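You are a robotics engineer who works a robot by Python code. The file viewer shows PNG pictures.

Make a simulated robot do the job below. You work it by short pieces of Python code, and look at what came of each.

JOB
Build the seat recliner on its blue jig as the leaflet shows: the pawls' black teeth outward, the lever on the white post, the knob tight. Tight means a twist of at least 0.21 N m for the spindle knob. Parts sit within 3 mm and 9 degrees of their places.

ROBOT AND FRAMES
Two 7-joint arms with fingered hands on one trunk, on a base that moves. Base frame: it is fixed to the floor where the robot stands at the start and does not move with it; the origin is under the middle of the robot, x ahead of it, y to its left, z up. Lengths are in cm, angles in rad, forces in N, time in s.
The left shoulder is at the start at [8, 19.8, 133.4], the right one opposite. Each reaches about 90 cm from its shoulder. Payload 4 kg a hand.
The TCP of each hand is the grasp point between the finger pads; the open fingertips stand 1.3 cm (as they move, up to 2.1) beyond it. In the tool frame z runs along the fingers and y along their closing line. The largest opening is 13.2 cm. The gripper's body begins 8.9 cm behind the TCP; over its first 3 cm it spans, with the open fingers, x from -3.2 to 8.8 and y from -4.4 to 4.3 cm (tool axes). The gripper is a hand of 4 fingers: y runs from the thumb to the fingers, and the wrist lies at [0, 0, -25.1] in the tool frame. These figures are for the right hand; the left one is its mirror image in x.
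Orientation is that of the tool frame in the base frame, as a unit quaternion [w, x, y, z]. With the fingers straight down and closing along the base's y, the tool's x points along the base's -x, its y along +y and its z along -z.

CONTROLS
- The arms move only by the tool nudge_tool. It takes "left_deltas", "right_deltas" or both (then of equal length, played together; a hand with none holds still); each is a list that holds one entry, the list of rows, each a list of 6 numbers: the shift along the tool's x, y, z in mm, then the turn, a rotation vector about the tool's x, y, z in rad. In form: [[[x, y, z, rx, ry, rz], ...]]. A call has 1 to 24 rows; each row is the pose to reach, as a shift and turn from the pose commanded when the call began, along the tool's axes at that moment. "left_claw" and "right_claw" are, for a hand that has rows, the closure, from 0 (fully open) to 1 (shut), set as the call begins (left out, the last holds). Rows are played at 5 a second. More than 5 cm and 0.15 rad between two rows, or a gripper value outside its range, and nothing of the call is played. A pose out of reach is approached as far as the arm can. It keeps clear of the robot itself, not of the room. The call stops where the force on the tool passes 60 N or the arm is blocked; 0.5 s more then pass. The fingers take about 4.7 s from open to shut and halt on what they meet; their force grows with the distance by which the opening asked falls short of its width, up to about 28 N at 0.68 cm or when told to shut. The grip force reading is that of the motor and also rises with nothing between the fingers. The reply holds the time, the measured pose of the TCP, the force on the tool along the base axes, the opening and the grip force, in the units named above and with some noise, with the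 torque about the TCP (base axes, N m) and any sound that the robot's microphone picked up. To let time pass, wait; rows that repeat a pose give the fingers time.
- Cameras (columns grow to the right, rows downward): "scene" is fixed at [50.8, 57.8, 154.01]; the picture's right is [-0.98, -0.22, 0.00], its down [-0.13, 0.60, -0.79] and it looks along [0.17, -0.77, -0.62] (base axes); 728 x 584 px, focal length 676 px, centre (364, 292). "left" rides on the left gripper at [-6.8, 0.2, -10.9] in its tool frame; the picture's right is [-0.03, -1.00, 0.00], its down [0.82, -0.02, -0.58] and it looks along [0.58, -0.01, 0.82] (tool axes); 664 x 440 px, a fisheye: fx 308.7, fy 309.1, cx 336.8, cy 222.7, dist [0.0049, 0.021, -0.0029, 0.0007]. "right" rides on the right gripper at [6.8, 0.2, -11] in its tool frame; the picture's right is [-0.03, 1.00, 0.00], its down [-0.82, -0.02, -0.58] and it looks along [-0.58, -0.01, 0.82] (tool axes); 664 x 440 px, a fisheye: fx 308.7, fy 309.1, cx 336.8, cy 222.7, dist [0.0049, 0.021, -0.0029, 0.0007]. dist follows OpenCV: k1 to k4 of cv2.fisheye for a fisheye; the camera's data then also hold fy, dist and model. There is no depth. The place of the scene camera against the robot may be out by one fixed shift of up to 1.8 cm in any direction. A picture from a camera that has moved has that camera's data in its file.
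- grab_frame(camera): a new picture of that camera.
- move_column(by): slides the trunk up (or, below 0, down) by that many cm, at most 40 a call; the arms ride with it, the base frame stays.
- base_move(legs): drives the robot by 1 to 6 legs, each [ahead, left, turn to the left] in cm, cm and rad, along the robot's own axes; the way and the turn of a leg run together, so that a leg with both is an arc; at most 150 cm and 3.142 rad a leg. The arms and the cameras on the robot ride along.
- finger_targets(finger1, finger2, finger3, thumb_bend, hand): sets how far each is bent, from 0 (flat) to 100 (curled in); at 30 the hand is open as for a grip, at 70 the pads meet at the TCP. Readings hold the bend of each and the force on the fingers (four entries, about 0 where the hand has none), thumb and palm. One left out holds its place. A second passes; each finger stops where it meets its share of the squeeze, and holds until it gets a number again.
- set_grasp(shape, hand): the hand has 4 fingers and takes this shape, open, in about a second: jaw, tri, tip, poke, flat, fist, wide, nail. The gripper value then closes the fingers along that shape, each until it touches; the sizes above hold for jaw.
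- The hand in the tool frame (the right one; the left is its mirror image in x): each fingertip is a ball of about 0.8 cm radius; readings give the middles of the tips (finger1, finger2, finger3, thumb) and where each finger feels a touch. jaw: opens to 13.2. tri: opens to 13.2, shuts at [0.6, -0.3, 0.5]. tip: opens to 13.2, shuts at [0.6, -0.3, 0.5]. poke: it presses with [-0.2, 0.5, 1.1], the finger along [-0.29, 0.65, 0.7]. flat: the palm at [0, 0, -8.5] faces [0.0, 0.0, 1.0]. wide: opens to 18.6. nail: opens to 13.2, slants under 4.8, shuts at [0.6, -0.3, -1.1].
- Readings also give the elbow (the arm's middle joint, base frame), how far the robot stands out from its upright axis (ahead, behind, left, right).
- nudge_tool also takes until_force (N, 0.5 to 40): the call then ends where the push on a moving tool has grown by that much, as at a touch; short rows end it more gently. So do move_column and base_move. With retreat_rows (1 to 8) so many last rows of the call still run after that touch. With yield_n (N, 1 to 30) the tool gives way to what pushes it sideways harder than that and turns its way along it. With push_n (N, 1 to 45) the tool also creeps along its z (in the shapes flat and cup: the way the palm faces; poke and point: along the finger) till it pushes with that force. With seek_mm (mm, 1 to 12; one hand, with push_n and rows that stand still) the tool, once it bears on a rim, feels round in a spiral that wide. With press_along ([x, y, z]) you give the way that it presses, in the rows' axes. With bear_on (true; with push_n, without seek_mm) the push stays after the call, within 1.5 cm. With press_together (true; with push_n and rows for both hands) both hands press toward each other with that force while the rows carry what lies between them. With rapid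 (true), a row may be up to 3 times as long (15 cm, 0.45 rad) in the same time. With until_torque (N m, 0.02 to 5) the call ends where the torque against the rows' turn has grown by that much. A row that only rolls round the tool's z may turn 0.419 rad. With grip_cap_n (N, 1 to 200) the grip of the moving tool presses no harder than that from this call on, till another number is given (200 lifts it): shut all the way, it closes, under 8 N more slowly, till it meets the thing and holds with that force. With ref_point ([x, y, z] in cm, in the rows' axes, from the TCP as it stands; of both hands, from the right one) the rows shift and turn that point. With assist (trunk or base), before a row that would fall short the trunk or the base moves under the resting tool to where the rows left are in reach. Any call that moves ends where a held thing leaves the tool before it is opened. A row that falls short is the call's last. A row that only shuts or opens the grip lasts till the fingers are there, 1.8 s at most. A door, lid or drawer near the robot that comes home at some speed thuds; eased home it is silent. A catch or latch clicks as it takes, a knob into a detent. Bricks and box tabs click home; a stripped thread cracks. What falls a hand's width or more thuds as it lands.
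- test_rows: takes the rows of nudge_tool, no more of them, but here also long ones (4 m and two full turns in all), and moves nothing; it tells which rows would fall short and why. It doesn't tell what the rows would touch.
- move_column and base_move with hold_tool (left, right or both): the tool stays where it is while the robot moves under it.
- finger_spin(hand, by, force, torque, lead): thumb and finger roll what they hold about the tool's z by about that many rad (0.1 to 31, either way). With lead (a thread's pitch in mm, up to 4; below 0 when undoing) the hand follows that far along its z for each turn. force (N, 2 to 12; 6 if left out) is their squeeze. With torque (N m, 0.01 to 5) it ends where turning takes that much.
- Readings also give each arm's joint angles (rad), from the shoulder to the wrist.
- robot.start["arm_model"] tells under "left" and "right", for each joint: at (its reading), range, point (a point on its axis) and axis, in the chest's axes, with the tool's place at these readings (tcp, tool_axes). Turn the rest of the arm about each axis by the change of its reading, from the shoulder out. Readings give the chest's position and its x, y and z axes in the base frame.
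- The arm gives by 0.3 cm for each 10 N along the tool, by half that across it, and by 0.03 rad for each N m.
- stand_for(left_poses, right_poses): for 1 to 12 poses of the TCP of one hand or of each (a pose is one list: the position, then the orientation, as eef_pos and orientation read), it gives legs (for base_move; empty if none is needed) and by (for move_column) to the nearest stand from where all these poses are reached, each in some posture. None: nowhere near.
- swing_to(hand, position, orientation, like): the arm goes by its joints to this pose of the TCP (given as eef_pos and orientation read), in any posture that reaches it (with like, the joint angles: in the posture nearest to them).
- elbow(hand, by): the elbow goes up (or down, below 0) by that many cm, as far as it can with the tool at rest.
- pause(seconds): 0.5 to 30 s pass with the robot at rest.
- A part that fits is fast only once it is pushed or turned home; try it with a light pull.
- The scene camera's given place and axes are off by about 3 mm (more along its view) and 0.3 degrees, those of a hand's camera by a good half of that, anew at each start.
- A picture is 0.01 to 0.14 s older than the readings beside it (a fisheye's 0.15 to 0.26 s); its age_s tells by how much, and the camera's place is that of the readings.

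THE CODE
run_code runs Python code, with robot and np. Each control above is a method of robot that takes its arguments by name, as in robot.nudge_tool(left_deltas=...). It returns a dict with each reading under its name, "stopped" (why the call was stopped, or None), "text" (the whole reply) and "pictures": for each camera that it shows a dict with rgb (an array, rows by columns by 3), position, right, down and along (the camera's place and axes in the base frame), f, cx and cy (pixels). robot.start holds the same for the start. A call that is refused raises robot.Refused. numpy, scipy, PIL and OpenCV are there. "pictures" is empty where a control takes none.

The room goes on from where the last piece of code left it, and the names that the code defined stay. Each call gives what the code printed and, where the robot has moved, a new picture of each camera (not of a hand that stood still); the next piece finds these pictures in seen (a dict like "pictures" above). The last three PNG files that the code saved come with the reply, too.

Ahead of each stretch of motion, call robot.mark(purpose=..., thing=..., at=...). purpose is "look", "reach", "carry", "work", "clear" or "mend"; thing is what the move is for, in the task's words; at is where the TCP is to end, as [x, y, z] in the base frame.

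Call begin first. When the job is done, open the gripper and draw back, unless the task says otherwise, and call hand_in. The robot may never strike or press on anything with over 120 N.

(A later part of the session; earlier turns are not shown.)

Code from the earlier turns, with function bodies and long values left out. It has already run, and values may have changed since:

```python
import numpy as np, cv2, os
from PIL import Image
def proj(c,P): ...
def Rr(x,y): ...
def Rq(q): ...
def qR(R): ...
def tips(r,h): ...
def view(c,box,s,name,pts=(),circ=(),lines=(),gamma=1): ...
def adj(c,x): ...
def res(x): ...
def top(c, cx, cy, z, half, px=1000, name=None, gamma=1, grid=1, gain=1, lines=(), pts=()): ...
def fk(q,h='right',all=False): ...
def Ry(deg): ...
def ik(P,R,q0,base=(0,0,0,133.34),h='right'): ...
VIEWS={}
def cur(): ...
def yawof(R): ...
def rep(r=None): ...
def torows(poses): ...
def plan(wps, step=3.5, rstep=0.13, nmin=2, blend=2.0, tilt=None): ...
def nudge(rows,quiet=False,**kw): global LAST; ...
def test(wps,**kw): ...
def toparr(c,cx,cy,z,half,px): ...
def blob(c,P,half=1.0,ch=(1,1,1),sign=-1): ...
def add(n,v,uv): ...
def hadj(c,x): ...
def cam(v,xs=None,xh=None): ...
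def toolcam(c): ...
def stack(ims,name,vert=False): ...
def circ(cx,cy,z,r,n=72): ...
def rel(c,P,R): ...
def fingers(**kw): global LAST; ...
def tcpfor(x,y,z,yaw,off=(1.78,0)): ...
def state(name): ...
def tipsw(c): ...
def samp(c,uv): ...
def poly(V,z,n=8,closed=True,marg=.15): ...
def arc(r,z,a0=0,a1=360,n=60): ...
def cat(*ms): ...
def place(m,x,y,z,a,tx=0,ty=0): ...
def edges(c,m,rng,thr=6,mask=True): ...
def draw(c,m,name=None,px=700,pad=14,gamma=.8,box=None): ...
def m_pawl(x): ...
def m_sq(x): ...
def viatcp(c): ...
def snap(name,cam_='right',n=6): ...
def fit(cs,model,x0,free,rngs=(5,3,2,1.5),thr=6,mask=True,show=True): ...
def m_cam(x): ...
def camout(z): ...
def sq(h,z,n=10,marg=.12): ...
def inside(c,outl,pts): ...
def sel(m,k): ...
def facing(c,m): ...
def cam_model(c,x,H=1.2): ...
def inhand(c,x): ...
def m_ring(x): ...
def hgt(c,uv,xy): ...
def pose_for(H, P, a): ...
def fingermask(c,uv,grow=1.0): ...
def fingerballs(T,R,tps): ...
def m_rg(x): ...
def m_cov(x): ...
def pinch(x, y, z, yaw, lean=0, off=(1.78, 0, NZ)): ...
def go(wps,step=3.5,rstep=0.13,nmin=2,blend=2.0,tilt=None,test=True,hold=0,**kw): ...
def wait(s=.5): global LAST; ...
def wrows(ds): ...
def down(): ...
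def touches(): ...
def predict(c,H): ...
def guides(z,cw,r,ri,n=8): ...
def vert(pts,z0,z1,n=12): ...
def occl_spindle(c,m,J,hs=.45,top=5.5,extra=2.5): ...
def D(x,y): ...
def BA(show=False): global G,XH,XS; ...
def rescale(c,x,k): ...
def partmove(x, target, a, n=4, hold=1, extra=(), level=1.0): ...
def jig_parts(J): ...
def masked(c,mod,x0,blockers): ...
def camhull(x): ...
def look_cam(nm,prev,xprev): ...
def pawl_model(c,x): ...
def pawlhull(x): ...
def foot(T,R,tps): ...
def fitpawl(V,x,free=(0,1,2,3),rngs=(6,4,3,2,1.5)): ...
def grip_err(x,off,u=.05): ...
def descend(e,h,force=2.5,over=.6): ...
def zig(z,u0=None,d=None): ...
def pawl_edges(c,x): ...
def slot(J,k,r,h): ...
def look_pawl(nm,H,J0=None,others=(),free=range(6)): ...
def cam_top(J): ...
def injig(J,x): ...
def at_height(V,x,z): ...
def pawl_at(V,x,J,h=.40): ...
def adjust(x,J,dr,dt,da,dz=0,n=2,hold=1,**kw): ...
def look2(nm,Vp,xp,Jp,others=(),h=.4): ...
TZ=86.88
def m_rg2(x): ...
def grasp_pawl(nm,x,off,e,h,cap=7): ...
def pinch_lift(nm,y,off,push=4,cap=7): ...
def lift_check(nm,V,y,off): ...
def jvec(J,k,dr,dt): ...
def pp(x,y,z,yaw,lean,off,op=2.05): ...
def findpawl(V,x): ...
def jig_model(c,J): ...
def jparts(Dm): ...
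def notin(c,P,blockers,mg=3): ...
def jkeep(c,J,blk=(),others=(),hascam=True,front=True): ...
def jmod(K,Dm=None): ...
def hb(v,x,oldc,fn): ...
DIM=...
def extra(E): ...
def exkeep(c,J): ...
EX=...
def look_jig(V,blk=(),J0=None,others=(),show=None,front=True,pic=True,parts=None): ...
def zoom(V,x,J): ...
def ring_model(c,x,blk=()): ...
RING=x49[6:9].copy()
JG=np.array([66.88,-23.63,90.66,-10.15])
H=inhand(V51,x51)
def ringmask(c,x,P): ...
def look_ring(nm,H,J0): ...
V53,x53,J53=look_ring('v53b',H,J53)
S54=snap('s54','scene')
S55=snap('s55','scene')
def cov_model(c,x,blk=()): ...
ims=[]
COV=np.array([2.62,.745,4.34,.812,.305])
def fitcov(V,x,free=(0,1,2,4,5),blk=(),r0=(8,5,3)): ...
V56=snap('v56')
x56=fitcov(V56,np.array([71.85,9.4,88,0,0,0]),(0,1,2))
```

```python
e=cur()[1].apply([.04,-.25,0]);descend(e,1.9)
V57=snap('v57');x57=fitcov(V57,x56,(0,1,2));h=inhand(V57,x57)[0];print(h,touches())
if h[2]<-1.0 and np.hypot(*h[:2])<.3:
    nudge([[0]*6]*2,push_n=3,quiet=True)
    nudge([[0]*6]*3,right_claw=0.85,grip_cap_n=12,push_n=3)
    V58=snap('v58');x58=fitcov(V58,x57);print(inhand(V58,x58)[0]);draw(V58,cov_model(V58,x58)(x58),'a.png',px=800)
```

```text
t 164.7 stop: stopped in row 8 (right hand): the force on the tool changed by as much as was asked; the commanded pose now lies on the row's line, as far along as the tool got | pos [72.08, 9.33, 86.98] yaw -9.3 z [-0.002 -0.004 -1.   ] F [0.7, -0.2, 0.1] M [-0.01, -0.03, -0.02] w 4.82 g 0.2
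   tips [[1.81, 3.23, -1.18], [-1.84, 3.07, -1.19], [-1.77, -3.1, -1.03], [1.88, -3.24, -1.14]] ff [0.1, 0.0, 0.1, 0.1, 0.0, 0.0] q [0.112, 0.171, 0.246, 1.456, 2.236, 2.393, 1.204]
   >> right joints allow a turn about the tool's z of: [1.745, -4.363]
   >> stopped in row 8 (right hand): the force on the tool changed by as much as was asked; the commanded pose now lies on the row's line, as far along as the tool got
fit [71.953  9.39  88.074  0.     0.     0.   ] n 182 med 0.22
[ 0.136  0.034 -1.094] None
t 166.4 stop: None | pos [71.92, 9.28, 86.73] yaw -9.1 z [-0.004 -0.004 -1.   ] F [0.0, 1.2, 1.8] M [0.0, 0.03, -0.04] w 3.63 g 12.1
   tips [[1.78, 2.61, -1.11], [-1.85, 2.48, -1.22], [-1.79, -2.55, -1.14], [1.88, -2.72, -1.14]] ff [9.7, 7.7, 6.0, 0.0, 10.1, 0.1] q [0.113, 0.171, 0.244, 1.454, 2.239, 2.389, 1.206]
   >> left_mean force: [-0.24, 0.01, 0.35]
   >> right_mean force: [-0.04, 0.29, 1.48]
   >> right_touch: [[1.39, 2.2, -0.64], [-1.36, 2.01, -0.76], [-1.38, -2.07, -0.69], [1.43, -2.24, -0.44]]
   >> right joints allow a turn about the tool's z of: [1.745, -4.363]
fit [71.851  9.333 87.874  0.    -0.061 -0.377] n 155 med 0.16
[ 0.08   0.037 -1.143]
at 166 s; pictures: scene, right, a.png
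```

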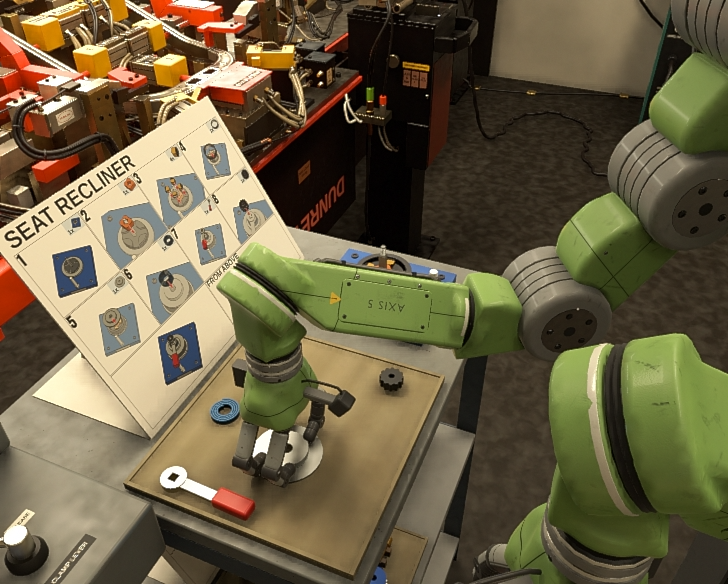

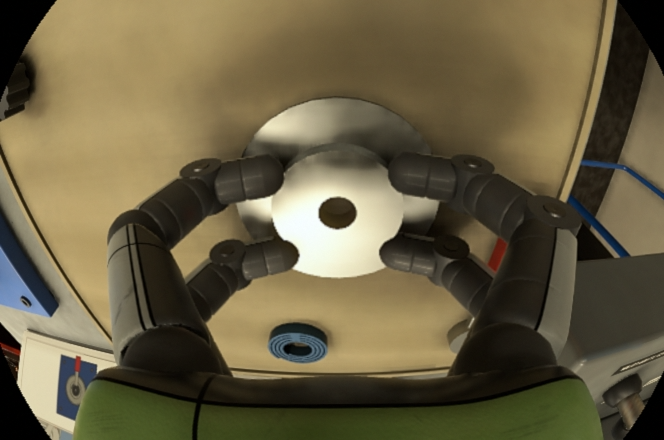

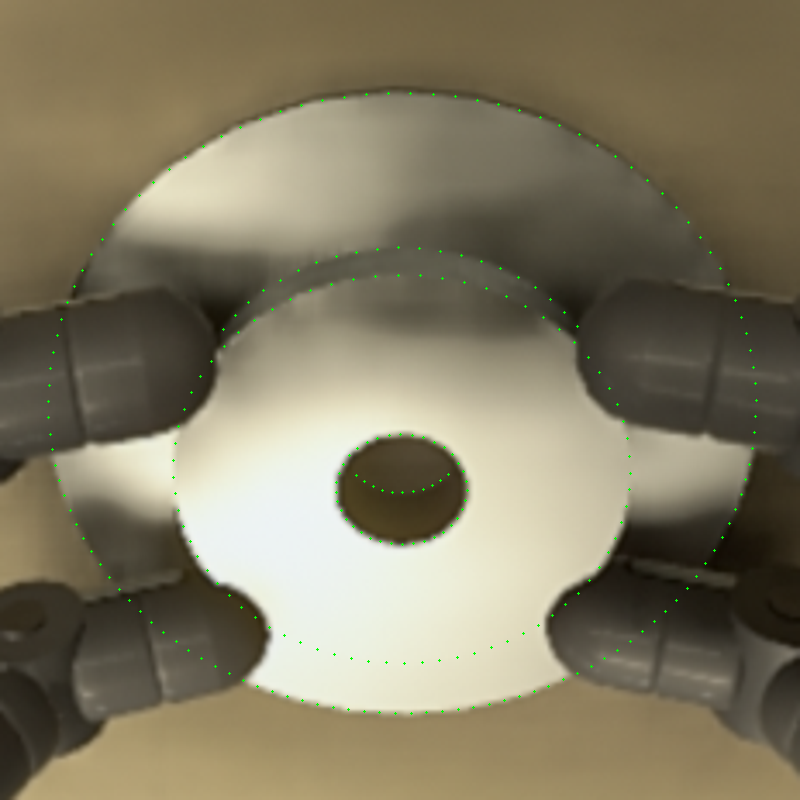

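```python
robot.mark(purpose='carry',thing='cover',at=[66.9,-23.6,91.8])
nudge(wrows([(0,0,z) for z in(.3,.8,1.3,1.6,1.6,1.6)]))
V59=snap('v59');x59=fitcov(V59,predict(V59,inhand(V58,x58)),r0=(4,3));print(inhand(V59,x59)[0]);draw(V59,cov_model(V59,x59)(x59),'a.png',px=800)
```

```text
t 167.7 stop: None | pos [71.86, 9.27, 88.41] yaw -9.1 z [-0.002 -0.004 -1.   ] F [-0.9, 0.0, -2.0] M [0.01, 0.02, 0.03] w 3.61 g 12.1
   tips [[1.78, 2.61, -1.11], [-1.85, 2.48, -1.22], [-1.79, -2.55, -1.14], [1.88, -2.72, -1.14]] ff [7.9, 7.9, 6.4, 0.0, 8.9, 0.0] q [0.113, 0.155, 0.291, 1.468, 2.176, 2.471, 1.145]
   >> left_mean force: [-0.3, 0.04, -0.09]
   >> right_mean force: [0.0, -0.07, -2.74]
   >> right_touch: [[1.47, 2.15, -0.63], [-1.57, 1.98, -0.66], [-1.37, -2.06, -0.64], [1.4, -2.19, -0.5]]
   >> right joints allow a turn about the tool's z of: [1.92, -4.363]
fit [71.776  9.327 89.538  0.    -0.089 -1.082] n 158 med 0.20
[ 0.094  0.039 -1.128]
at 168 s; pictures: scene, right, a.png
```

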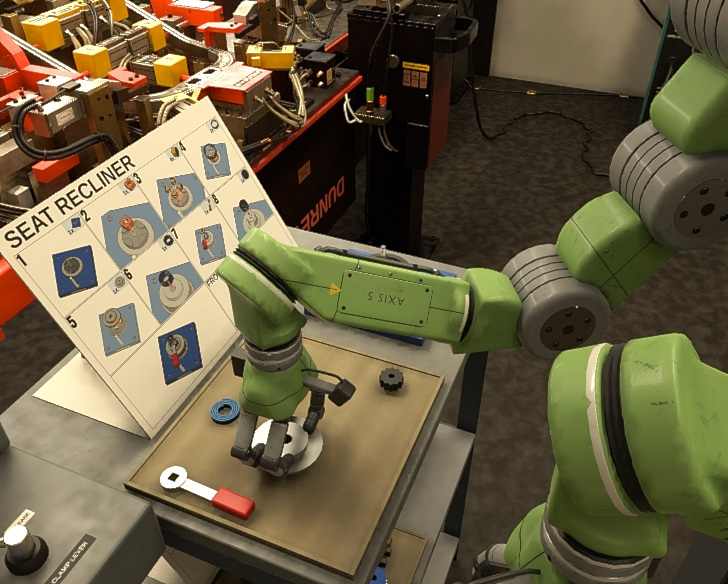

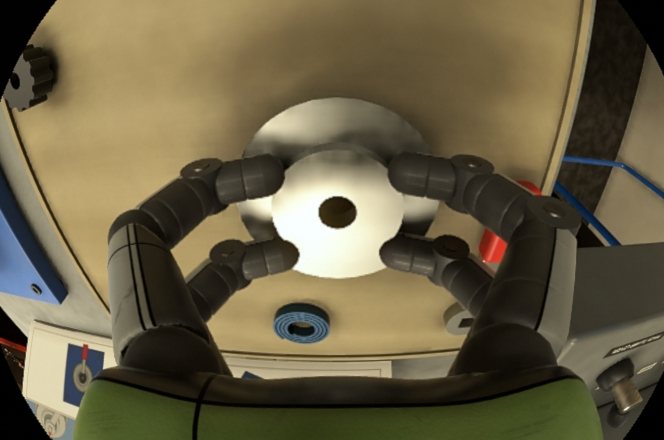

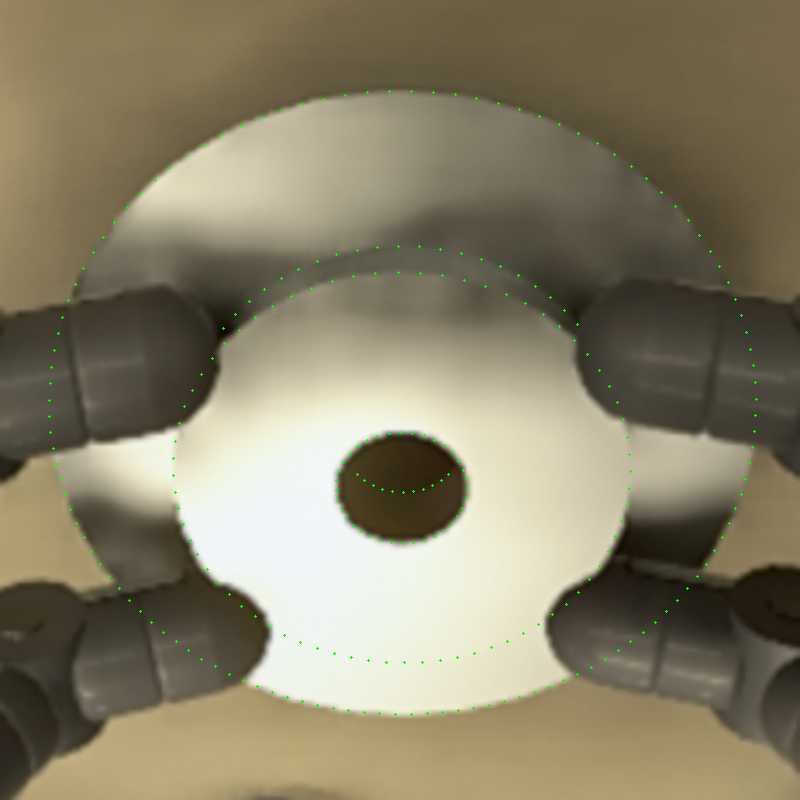

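```python
H=inhand(V59,x59);w,tl=pose_for(H,JG[:3]+[0,0,5.37+1.12+.7],0)
w1=list(w);w1[2]+=1;w1[1]+=1;w1[0]+=.2
go([[71.3,4,94.5,-9.2],[69.5,-10,98,-9.2],w1,w],tilt=tl,blend=3,step=2.2,hold=3)
def covhull(x):return place(cat(arc(COV[2],-COV[3]),arc(COV[2],-COV[3]-COV[4]),arc(COV[0],0)),*x[:6])[0]
def look_out(V,blk,J0,show=None,pin=False,more=None):
    J=np.r_[J0[:3],-10.15,0,0]
    for rn,fr in(((9,7,5),[0,1]),((5,4,3,2),[0,1,2]),((2,1.5,1.5),[0,1,2])):
        rg=[place(cat(arc(RING[0],-DIM[6]),arc(RING[0],1.45)),*J)[0]];fl=arc(DIM[7],-DIM[6],n=120)
        M_=cat(sel(fl,notin(V,place(fl,*J)[0],rg,2.5)),sel(extra(EX),exkeep(V,J)))
        if more is not None:M_=cat(M_,more(V,J))
        Wp=place(M_,*J)[0];M_=sel(M_,notin(V,Wp,blk)&fingermask(V,proj(V,Wp)))
        if pin:M_=cat(M_,arc(DIM[9],DIM[2],n=40))
        mod=lambda y:place(M_,*y);J=fit([V],mod,J,fr,rngs=rn,thr=4,mask=False,show=rn[0]==2)
    draw(V,mod(J) if show is None else cat(mod(J),show),'a.png',px=1000,pad=8);return J
V60=snap('v60');x60=fitcov(V60,predict(V60,H),r0=(3,2));print(inhand(V60,x60)[0]);J60=look_out(V60,[covhull(x60)],JG,cov_model(V60,x60)(x60));print(x60[:3]-J60[:3])
```

```text
t 172.8 stop: None | pos [66.62, -23.81, 96.61] yaw -9.8 z [-0.016  0.003 -1.   ] F [-0.6, -1.1, -1.7] M [0.01, -0.03, 0.0] w 3.59 g 11.6
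   tips [[1.78, 2.61, -1.11], [-1.81, 2.5, -1.16], [-1.79, -2.55, -1.14], [1.88, -2.72, -1.14]] ff [8.1, 7.5, 5.6, 0.1, 9.5, 0.1] q [0.946, -0.278, 1.094, 1.196, 1.95, 2.744, 0.094]
   >> left_mean force: [0.05, 0.18, -0.22]
   >> right_mean force: [-0.22, 0.13, -2.57]
   >> right_touch: [[1.37, 2.21, -0.53], [-1.39, 2.04, -0.77], [-1.39, -1.97, -0.74], [1.43, -2.22, -0.51]]
   >> right joints allow a turn about the tool's z of: [2.967, -3.316]
fit [ 66.558 -23.763  97.732  -0.7     0.267  -0.063] n 159 med 0.20
[ 0.087  0.036 -1.121]
fit [ 66.771 -23.516  90.905 -10.15    0.      0.   ] n 103 med 0.25
[-0.212 -0.247  6.827]
at 173 s; pictures: scene, right, a.png
```

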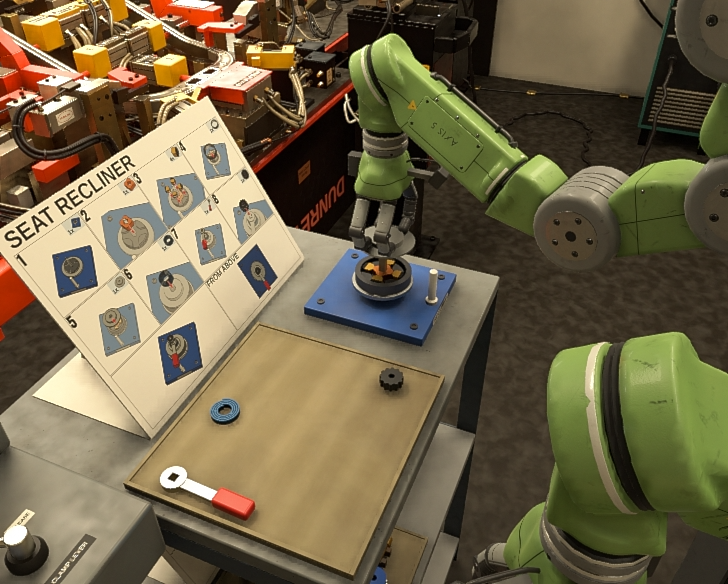

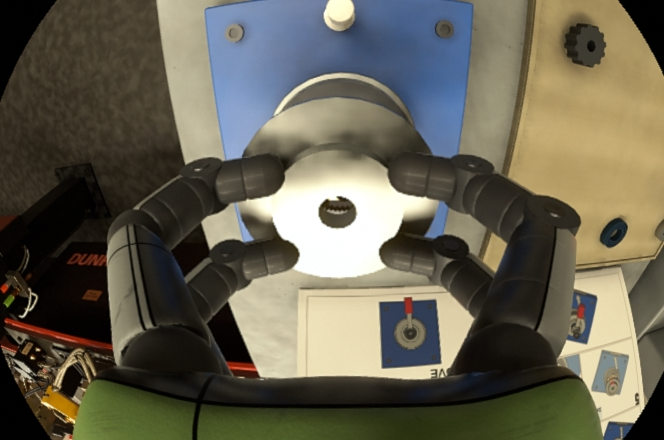

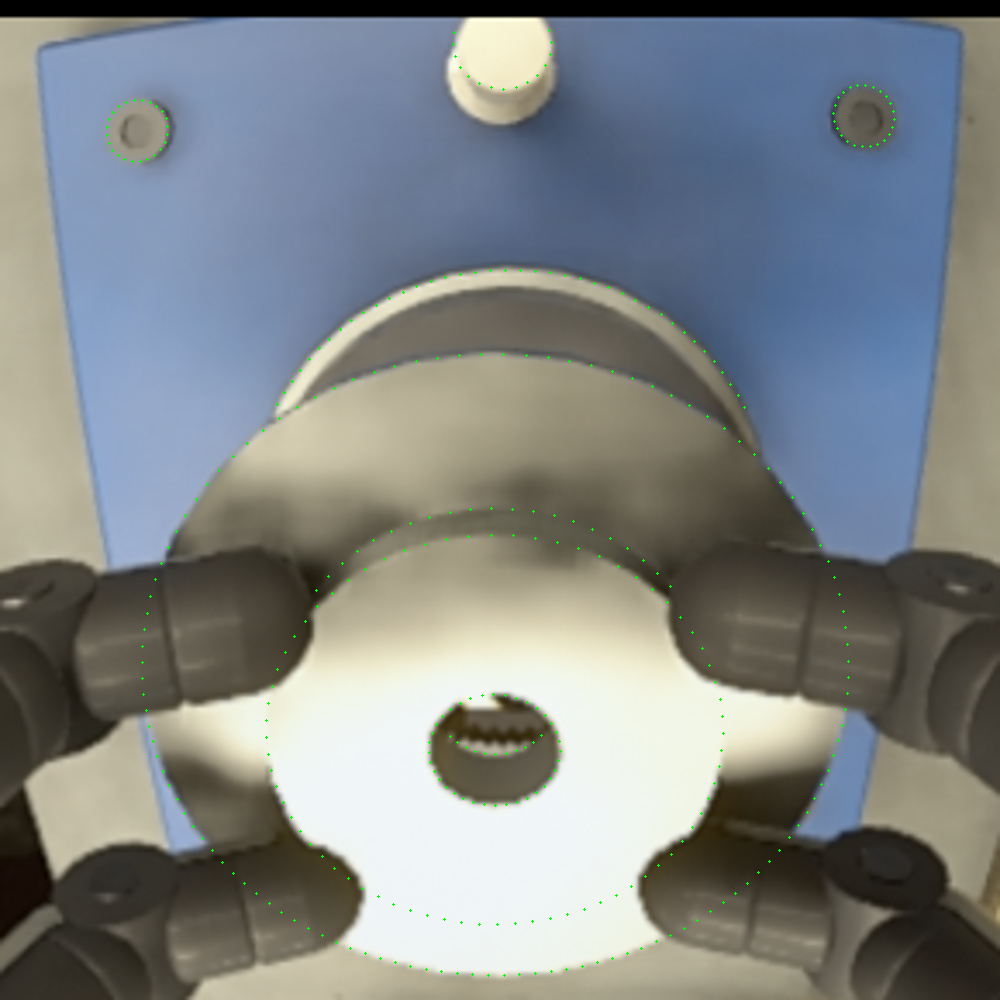

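```python
nudge(wrows([(.17,.24,-z) for z in(.05,.25,.55,.9,1.25,1.55,1.65,1.65)]),until_force=2.5)
V61=snap('v61')
def pinhull(J):return place(cat(arc(.42,DIM[2]),arc(.42,DIM[2]-.5)),*J)[0]
x61=fitcov(V61,predict(V61,H),r0=(3,2));print(inhand(V61,x61)[0]);J61=look_out(V61,[covhull(x61)],JG,cov_model(V61,x61)(x61),pin=True);print(x61[:3]-J61[:3])
```

```text
t 174.5 stop: None | pos [66.83, -23.51, 94.84] yaw -9.3 z [-0.018  0.003 -1.   ] F [0.8, -0.2, -1.4] M [0.0, -0.04, 0.01] w 3.59 g 12.1
   tips [[1.78, 2.61, -1.11], [-1.81, 2.5, -1.16], [-1.79, -2.55, -1.14], [1.88, -2.72, -1.14]] ff [8.0, 7.4, 5.7, 0.0, 9.4, 0.0] q [0.935, -0.272, 1.044, 1.192, 2.056, 2.62, 0.206]
   >> right_touch: [[1.42, 2.19, -0.63], [-1.42, 1.93, -0.78], [-1.4, -2.01, -0.7], [1.35, -2.15, -0.47]]
   >> right joints allow a turn about the tool's z of: [2.967, -3.491]
fit [ 66.767 -23.461  95.963  -0.234   0.197   0.095] n 156 med 0.18
[ 0.09   0.039 -1.122]
fit [ 66.825 -23.566  90.665 -10.15    0.      0.   ] n 139 med 0.39
[-0.058  0.105  5.298]
at 175 s; pictures: scene, right, a.png
```

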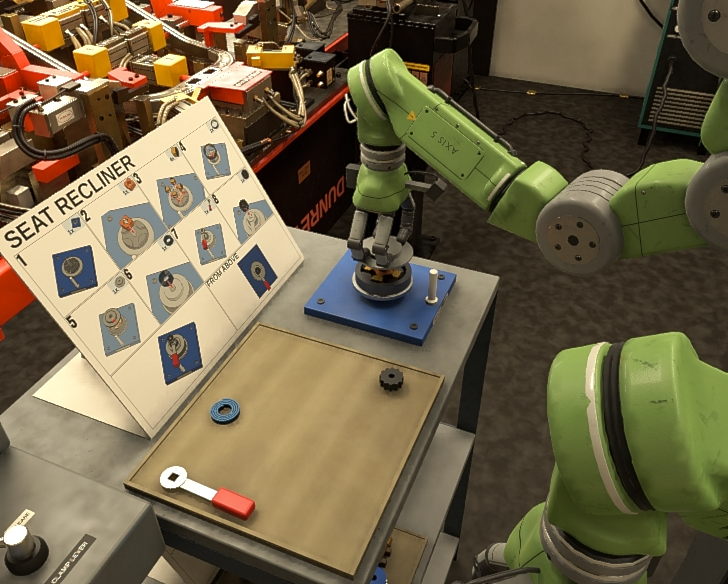

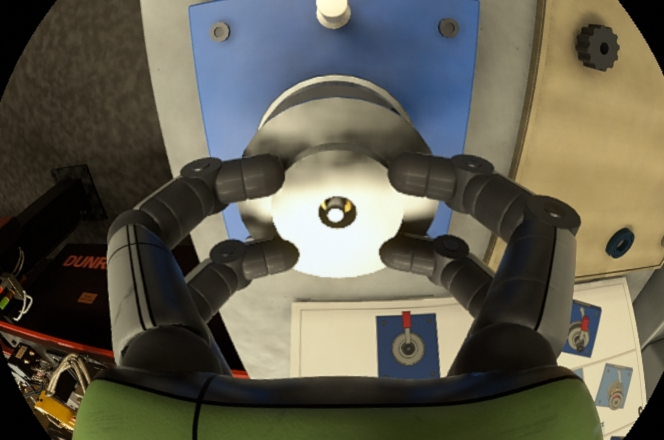

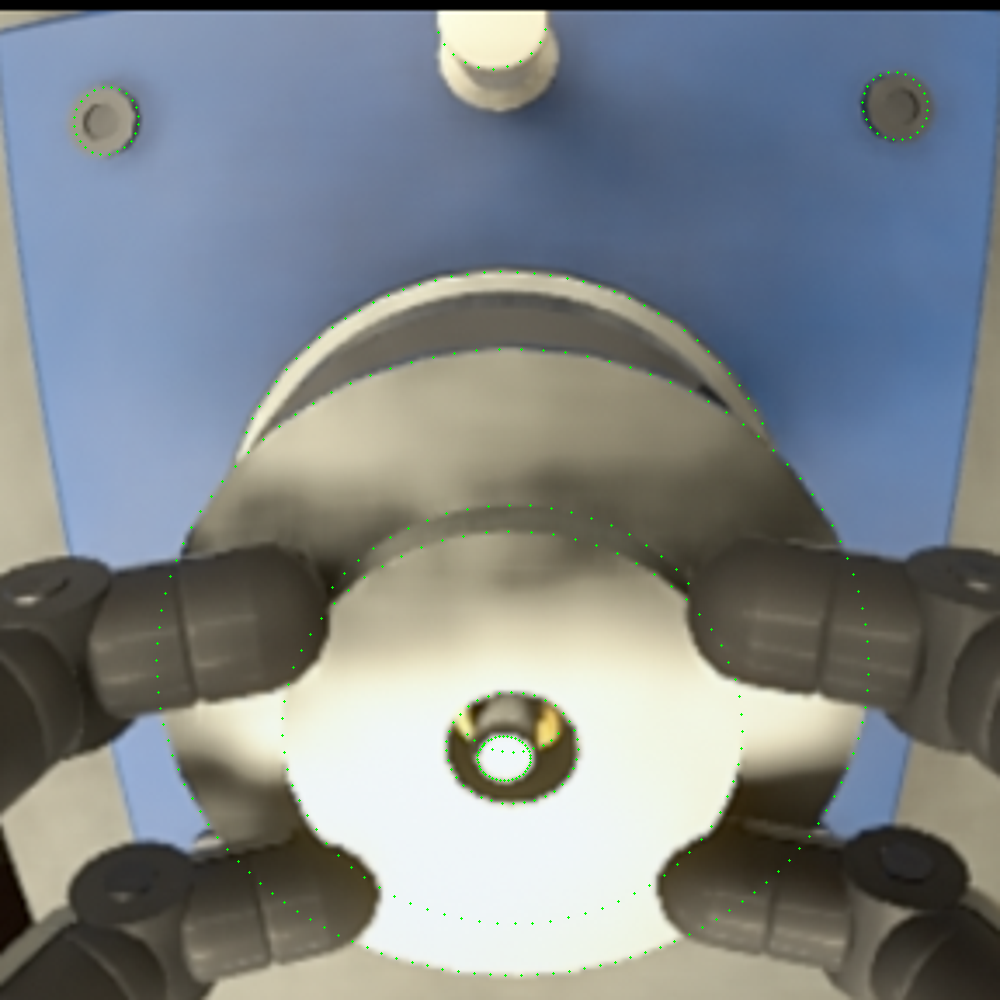

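```python
print(x61,J61)
V62=snap('v62')
view(V62,(0,0,664,440),1.6,'b.png',gamma=.8)
S=snap('s62','scene')
view(S,(335,215,430,305),10,'c.png',gamma=.6)
rep()
```

```text
[ 66.767 -23.461  95.963  -0.234   0.197   0.095] [ 66.825 -23.566  90.665 -10.15    0.      0.   ]
t 174.5 stop: None | pos [66.83, -23.51, 94.84] yaw -9.3 z [-0.018  0.003 -1.   ] F [0.8, -0.2, -1.4] M [0.0, -0.04, 0.01] w 3.59 g 12.1
   tips [[1.78, 2.61, -1.11], [-1.81, 2.5, -1.16], [-1.79, -2.55, -1.14], [1.88, -2.72, -1.14]] ff [8.0, 7.4, 5.7, 0.0, 9.4, 0.0] q [0.935, -0.272, 1.044, 1.192, 2.056, 2.62, 0.206]
   >> right_touch: [[1.42, 2.19, -0.63], [-1.42, 1.93, -0.78], [-1.4, -2.01, -0.7], [1.35, -2.15, -0.47]]
   >> right joints allow a turn about the tool's z of: [2.967, -3.491]
at 175 s; pictures: b.png, c.png
```

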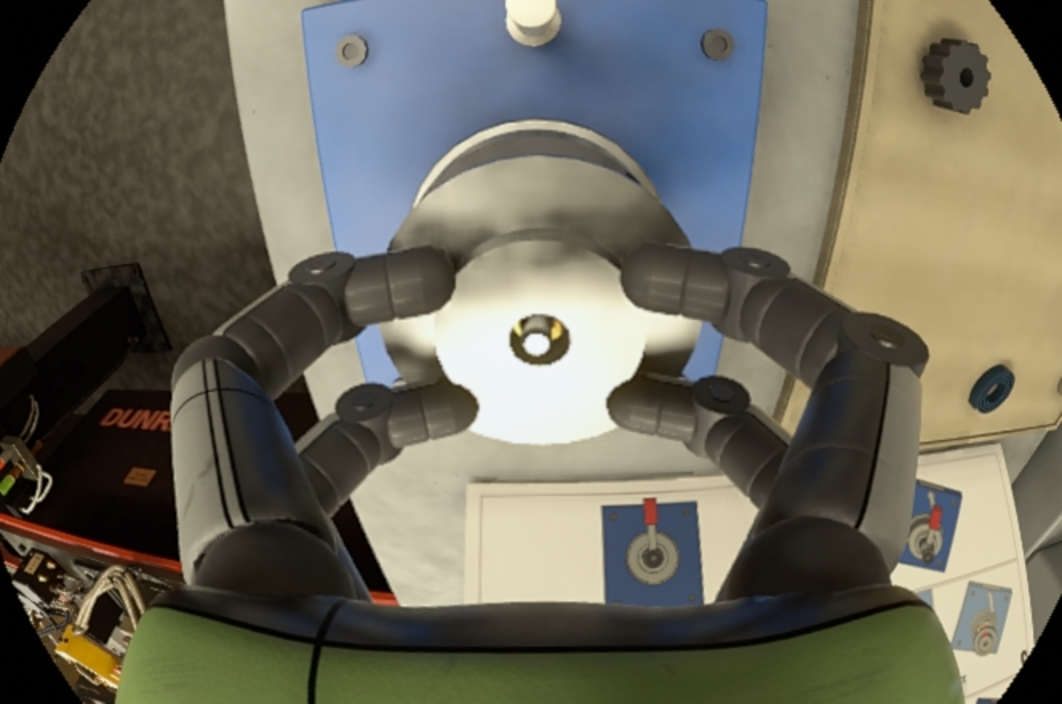

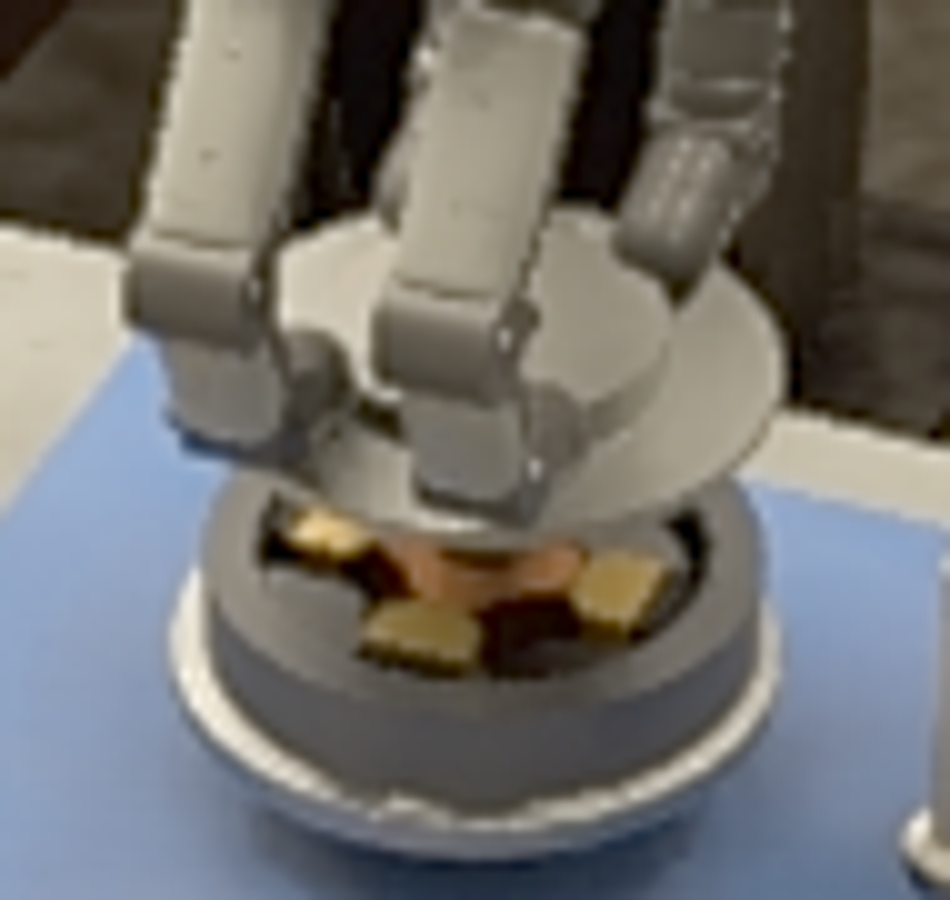

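```python
robot.mark(purpose='carry',thing='cover',at=[66.88,-23.6,91.8])
zs=[.12,.3,.5,.75,1.1,1.5,1.9,2.3,2.6,2.8,2.95,3.08,3.2,3.32,3.45,3.6]
r=nudge(wrows([(0.055*min(1,(i+1)/1.5),-0.095*min(1,(i+1)/1.5),-z) for i,z in enumerate(zs)]),until_force=5)
V63=snap('v63')
x63=fitcov(V63,predict(V63,H))
J63=look_out(V63,[covhull(x63)],JG,cov_model(V63,x63)(x63),pin=True)
print(x63[:3]-J63[:3],x63[3:])
S=snap('s63','scene')
view(S,(335,215,430,305),10,'c.png',gamma=.6)
```

```text
t 178.3 stop: stopped in row 16 (right hand): the force on the tool changed by as much as was asked; the commanded pose now lies on the row's line, as far along as the tool got | pos [66.98, -23.65, 91.73] yaw -9.4 z [-0.012 -0.001 -1.   ] F [0.0, -0.2, -0.5] M [-0.04, -0.05, -0.01] w 3.6 g 11.7
   tips [[1.81, 2.71, -1.1], [-1.81, 2.5, -1.16], [-1.79, -2.45, -1.12], [1.9, -2.71, -1.16]] ff [9.8, 7.3, 8.6, 0.1, 9.7, 0.1] q [0.934, -0.23, 0.895, 1.248, 2.157, 2.489, 0.312]
   >> right_touch: [[1.44, 2.15, -0.65], [-1.39, 2.05, -0.66], [-1.54, -2.0, -0.61], [1.5, -2.14, -0.55]]
   >> right joints allow a turn about the tool's z of: [2.967, -3.491]
   >> stopped in row 16 (right hand): the force on the tool changed by as much as was asked; the commanded pose now lies on the row's line, as far along as the tool got
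fit [ 66.91  -23.593  92.888  -0.345   0.29    0.331] n 154 med 0.20
fit [ 66.825 -23.555  90.664 -10.15    0.      0.   ] n 126 med 0.29
[ 0.085 -0.038  2.225] [-0.345  0.29   0.331]
at 178 s; pictures: scene, right, a.png, c.png
```

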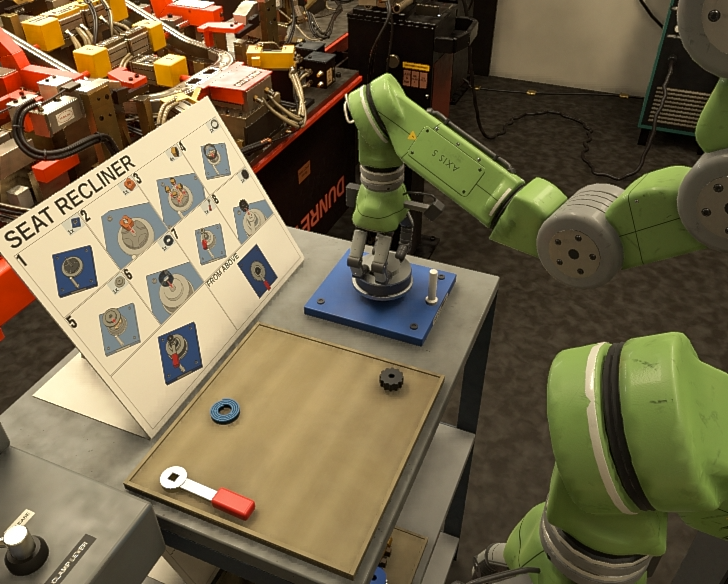

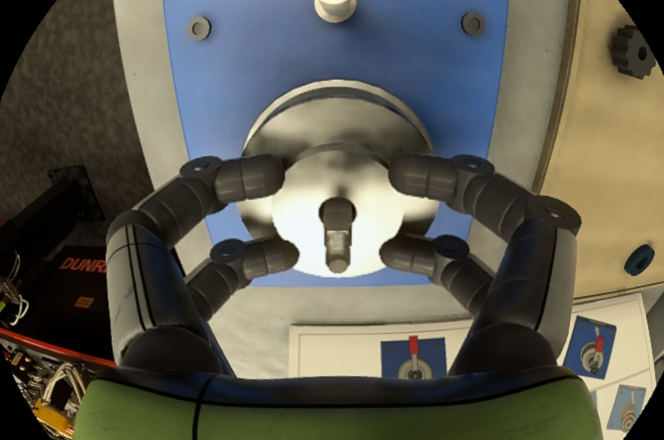

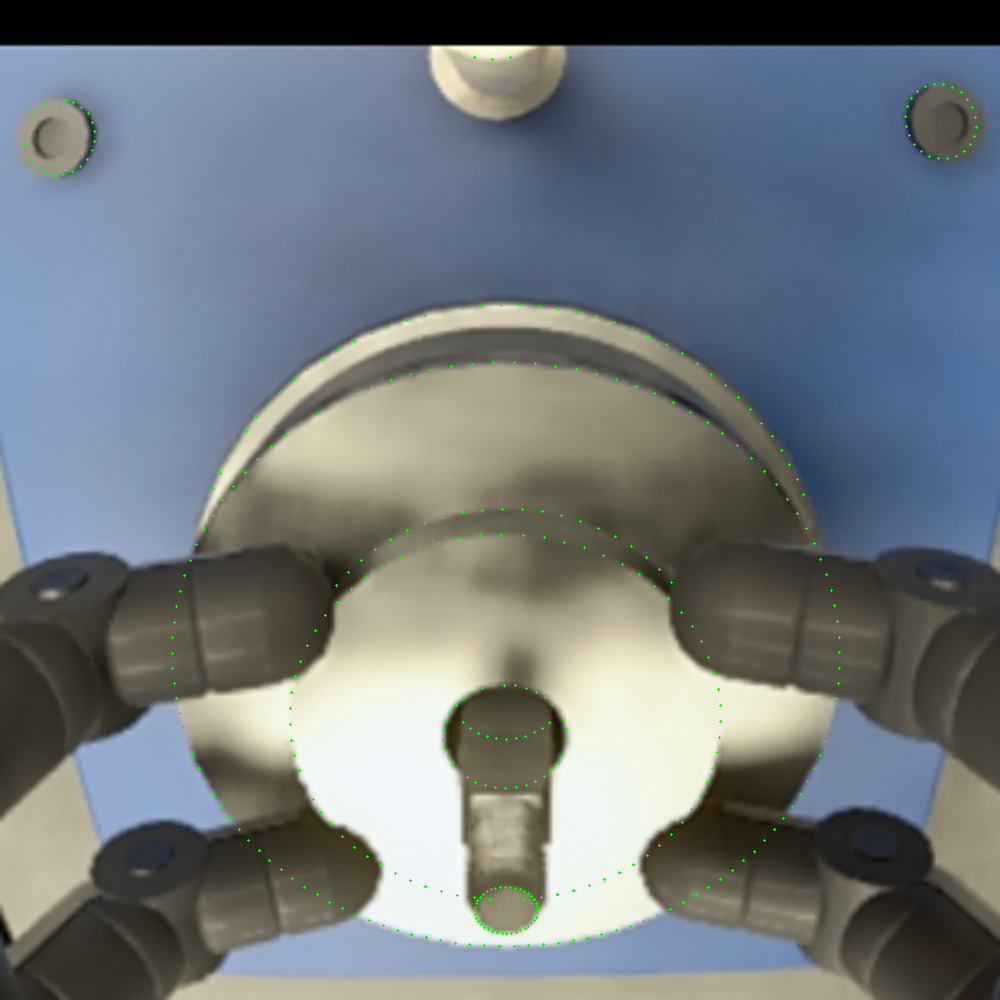

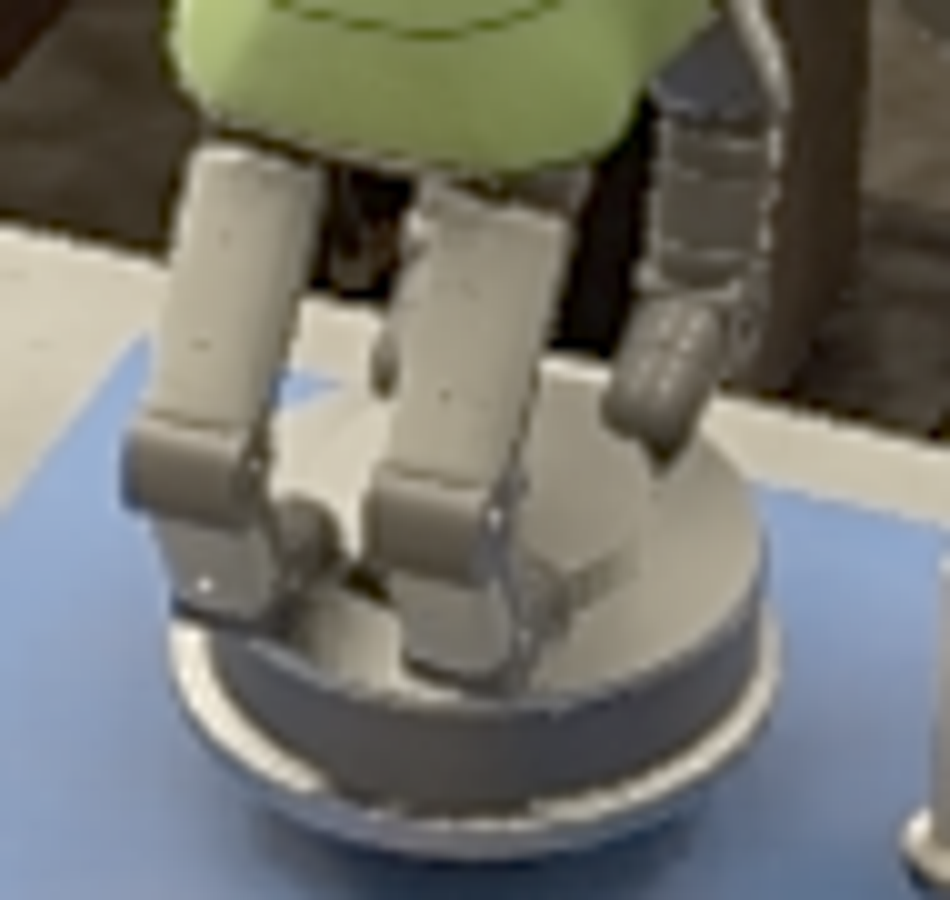

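```python
print(list(VIEWS))
best=[]
for n in VIEWS:
    c=cam(n);P=np.array([81,5.1,87.5]);uv=proj(c,P)
    if 20<uv[0]<644 and 20<uv[1]<360 and fingermask(c,uv[None])[0]: best.append((round(float(np.linalg.norm(P-c['position'])),1),n,uv.round(),(c['position']-P).round(1)))
best.sort(key=lambda b:b[0])
for b in best:print(b)
ims=[top(cam(b[1]),81,5.1,87.5,3,500,gamma=.7) for b in best[:6]]
W=Image.new('RGB',(1500,1000))
for i,im in enumerate(ims):W.paste(im,(500*(i%3),500*(i//3)))
W.save('a.png')
top(S,81,5.1,87.5,3,700,'b.png',gamma=.7)
```

```text
['r0', 'v1', 's1', 'v2', 's2', 'sc', 'v3', 's3', 'v4', 's4', 'v5', 'v6', 's6', 'v7', 's7', 'v8', 's8', 'v9', 's9', 'v10', 's10', 'v11', 's11', 'v12', 'v13', 'v14', 'v15', 's15', 'v16', 's16', 'v17', 'v18', 'v19', 's19', 'v20', 's20', 'v21', 'v22', 'v23', 'v24', 'v25', 'v26', 'v27', 'v28', 'v29a', 'v29b', 'v29c', 'v31', 's31', 'v32', 'v33', 'v34', 's34', 'v35', 's35', 'v36', 'v36b', 'v36c', 'v38', 'v39', 'v40', 'v41', 's41', 'v42', 'v43', 'v43c', 'v45', 's45', 'v46', 'v47', 'v48', 's48', 'v49', 'v50', 'v51', 'v52', 'v53', 'v53b', 'v54', 's54', 'v55', 's55', 'v56', 'v57', 'v58', 'v59', 'v60', 'v61', 'v62', 's62', 'v63', 's63']
(19.7, 'v57', array([297., 338.]), array([-15.5,   5.6,  10.7]))
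(19.7, 'v58', array([298., 343.]), array([-15.7,   5.5,  10.5]))
(20.7, 'v59', array([301., 322.]), array([-15.8,   5.5,  12.2]))
(21.0, 'v56', array([295., 317.]), array([-15.7,   6. ,  12.6]))
(21.9, 'v5', array([262., 329.]), array([-17.5,  -5.4,  12. ]))
(21.9, 'v10', array([289., 342.]), array([-17. ,  -7.4,  11.6]))
(22.1, 'v6', array([264., 328.]), array([-17.5,  -5.5,  12.4]))
(22.3, 'v4', array([265., 324.]), array([-17.5,  -5.5,  12.7]))
(22.9, 'v12', array([270., 294.]), array([-19.7,  -8.4,   8.1]))
(23.1, 'v11', array([274., 283.]), array([-19.5,  -8.5,   8.9]))
(24.2, 'v3', array([311., 314.]), array([-17.1,  -8.6,  14.9]))
(24.8, 'v9', array([270., 291.]), array([-18. ,  -5.6,  16.1]))
(26.0, 'v29a', array([272., 297.]), array([-18.4, -16.6,   7.9]))
(37.5, 'v54', array([640., 257.]), array([-20.7, -27.2,  15.5]))
(37.6, 'v63', array([643., 257.]), array([-20.5, -27.4,  15.5]))
(38.2, 'v53', array([630., 245.]), array([-20.6, -27.2,  17.3]))
(38.3, 'v53b', array([631., 245.]), array([-20.6, -27.3,  17.3]))
(38.6, 'v52', array([628., 244.]), array([-20.7, -27.3,  17.7]))
(39.0, 'v61', array([623., 240.]), array([-20.6, -27.3,  18.7]))
(39.0, 'v62', array([623., 240.]), array([-20.6, -27.3,  18.7]))
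(39.2, 'v47', array([628., 295.]), array([-25. , -26.7,  14.2]))
(39.4, 'v46', array([628., 293.]), array([-24.9, -26.8,  14.4]))
(40.2, 'v60', array([616., 230.]), array([-20.8, -27.6,  20.4]))
(40.6, 'v45', array([612., 277.]), array([-25.3, -26.7,  17.3]))
(41.0, 'v55', array([604., 219.]), array([-20.8, -27.3,  22.4]))
(42.0, 'v1', array([224., 288.]), array([-32.7,   0.6,  26.4]))
(42.1, 'v48', array([596., 255.]), array([-25.1, -26.6,  20.9]))
(42.7, 'v17', array([457., 265.]), array([-21.2, -33.8,  15.3]))
(43.2, 'v16', array([454., 254.]), array([-21.2, -33.5,  17. ]))
(43.4, 'v15', array([455., 248.]), array([-21.6, -32.6,  18.7]))
at 178 s; pictures: a.png, b.png
```

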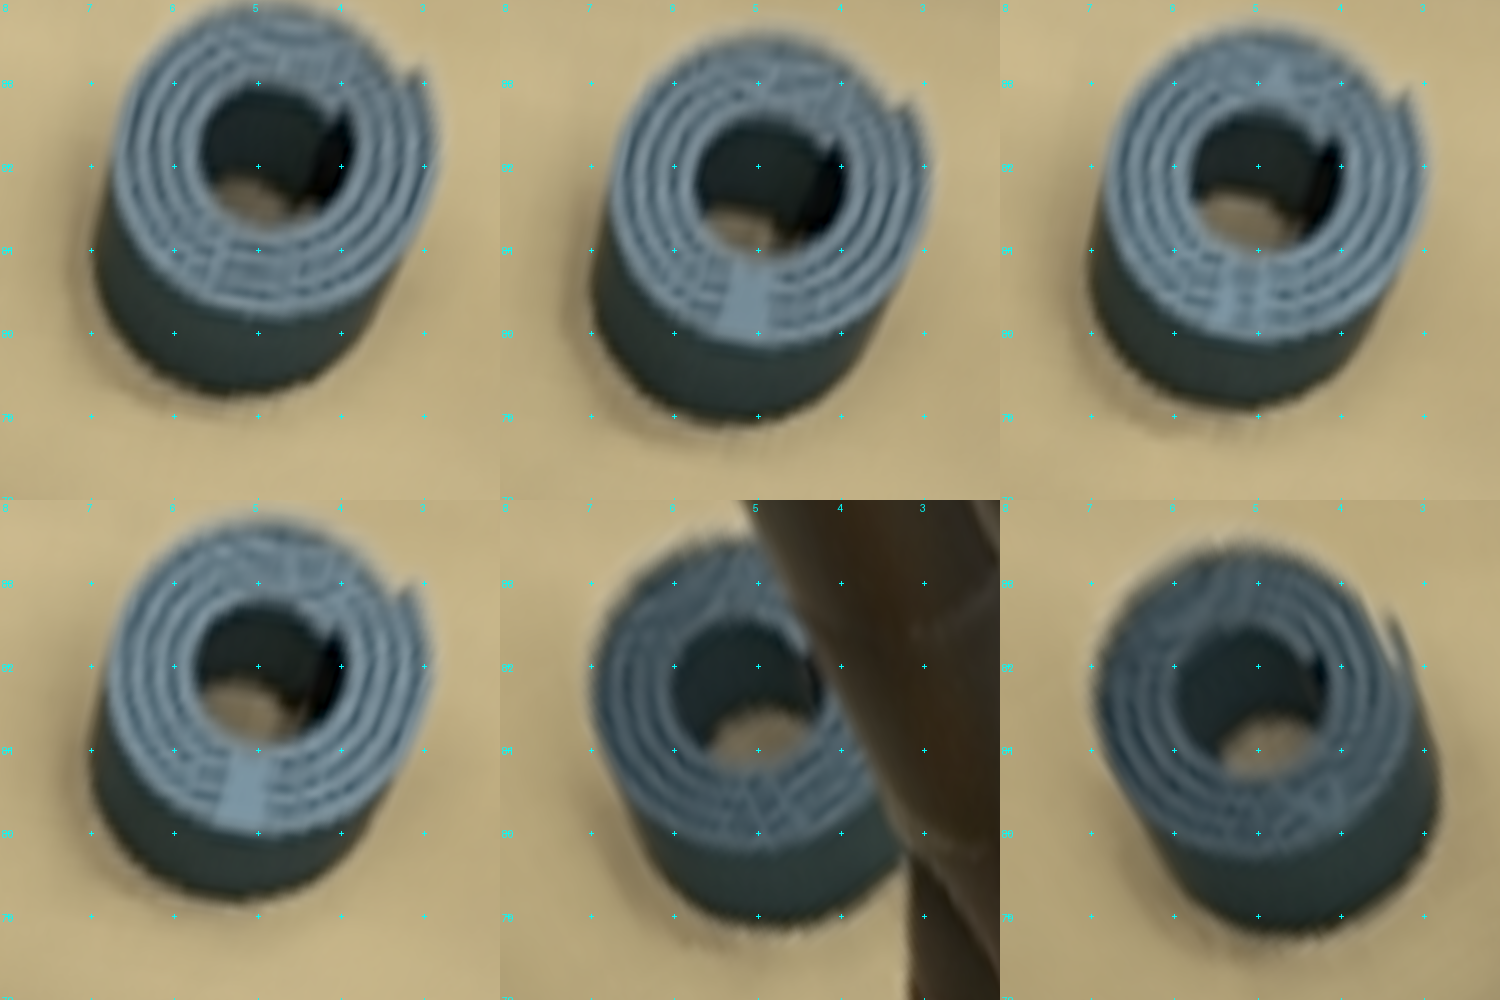

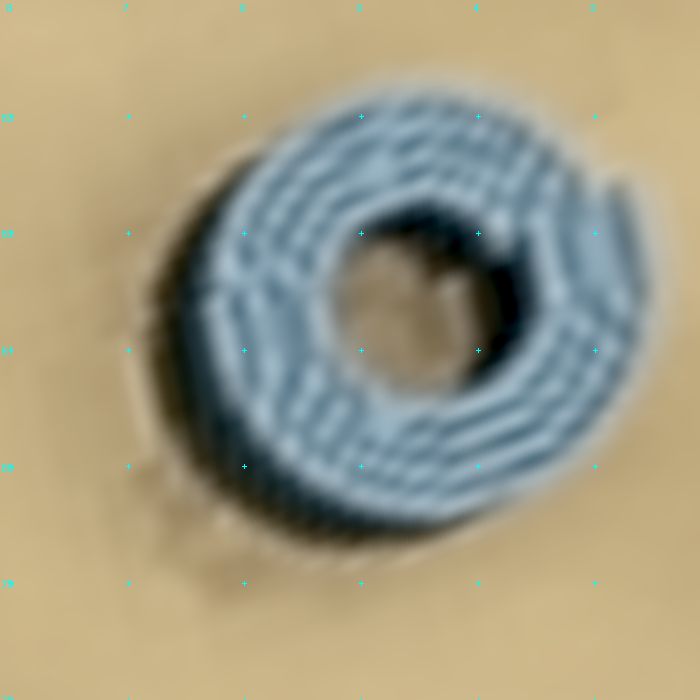

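```python
Sx=snap('s63b','scene',n=16)
a=view(Sx,(135,225,205,330),9,'a.png',gamma=.6);b=view(Sx,(185,190,255,295),9,'a.png',gamma=.6)
stack([a,b],'a.png')
a=view(Sx,(145,310,215,395),10,'b.png',gamma=.6);b=view(Sx,(220,165,290,250),10,'b.png',gamma=.6)
stack([a,b],'b.png')
def spiral(r0,r1,z,a0=0,a1=360,n=60):
    t=np.radians(np.linspace(a0,a1,n));r=r0+(r1-r0)*t/(2*np.pi)
    return np.stack([r*np.cos(t),r*np.sin(t),np.full_like(t,z)],1),np.stack([-np.sin(t),np.cos(t),0*t],1)
SPR=np.array([1.72,2.0,.75,1.0,.65])
def spr_model(c,x,blk=()):
    pl=lambda m:place(m,*x[:6]);ms=lambda d:[spiral(d[0],d[1],0,15,352,60),spiral(d[2],d[3],0,10,340,30),spiral(d[0],d[1],-d[4],15,352,60),spiral(d[2],d[3],-d[4],10,340,30)]
    m=ms(SPR);W=[pl(a)[0] for a in m];K=[np.ones(60,bool),np.ones(30,bool),inside(c,W[0],W[2])<-2.5,inside(c,W[1],W[3])>2.5]
    K=[k&notin(c,a,blk) for k,a in zip(K,W)]
    return lambda y:place(cat(*[sel(a,k) for a,k in zip(ms(y[6:11] if len(y)>6 else SPR),K)]),*y[:6])
ims=[]
for n in['v56','v58','v59']:
    c=cam(n);x=np.r_[81.6,4.95,TZ+.65,-60,0,0,SPR]
    x=fit([c],spr_model(c,x),x,[0,1],rngs=(4,3,2),show=False)
    mod=spr_model(c,x);m2=lambda y:mod(np.r_[y[:2],TZ+y[10],y[3:]])
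    x=fit([c],m2,x,[0,1,6,7,8,9,10],rngs=(2,1.5,1.5));ims.append(draw(c,m2(x),px=500,pad=5))
stack(ims,'c.png')
```

```text
fit [ 81.738   4.996  87.53  -60.      0.      0.      1.755   1.986   0.812   0.961   0.77 ] n 126 med 0.12
fit [ 81.561   4.996  87.53  -60.      0.      0.      1.723   1.974   0.781   0.967   0.768] n 128 med 0.13
fit [ 81.637   5.033  87.53  -60.      0.      0.      1.762   1.957   0.82    0.952   0.765] n 127 med 0.11
at 178 s; pictures: a.png, b.png, c.png
```

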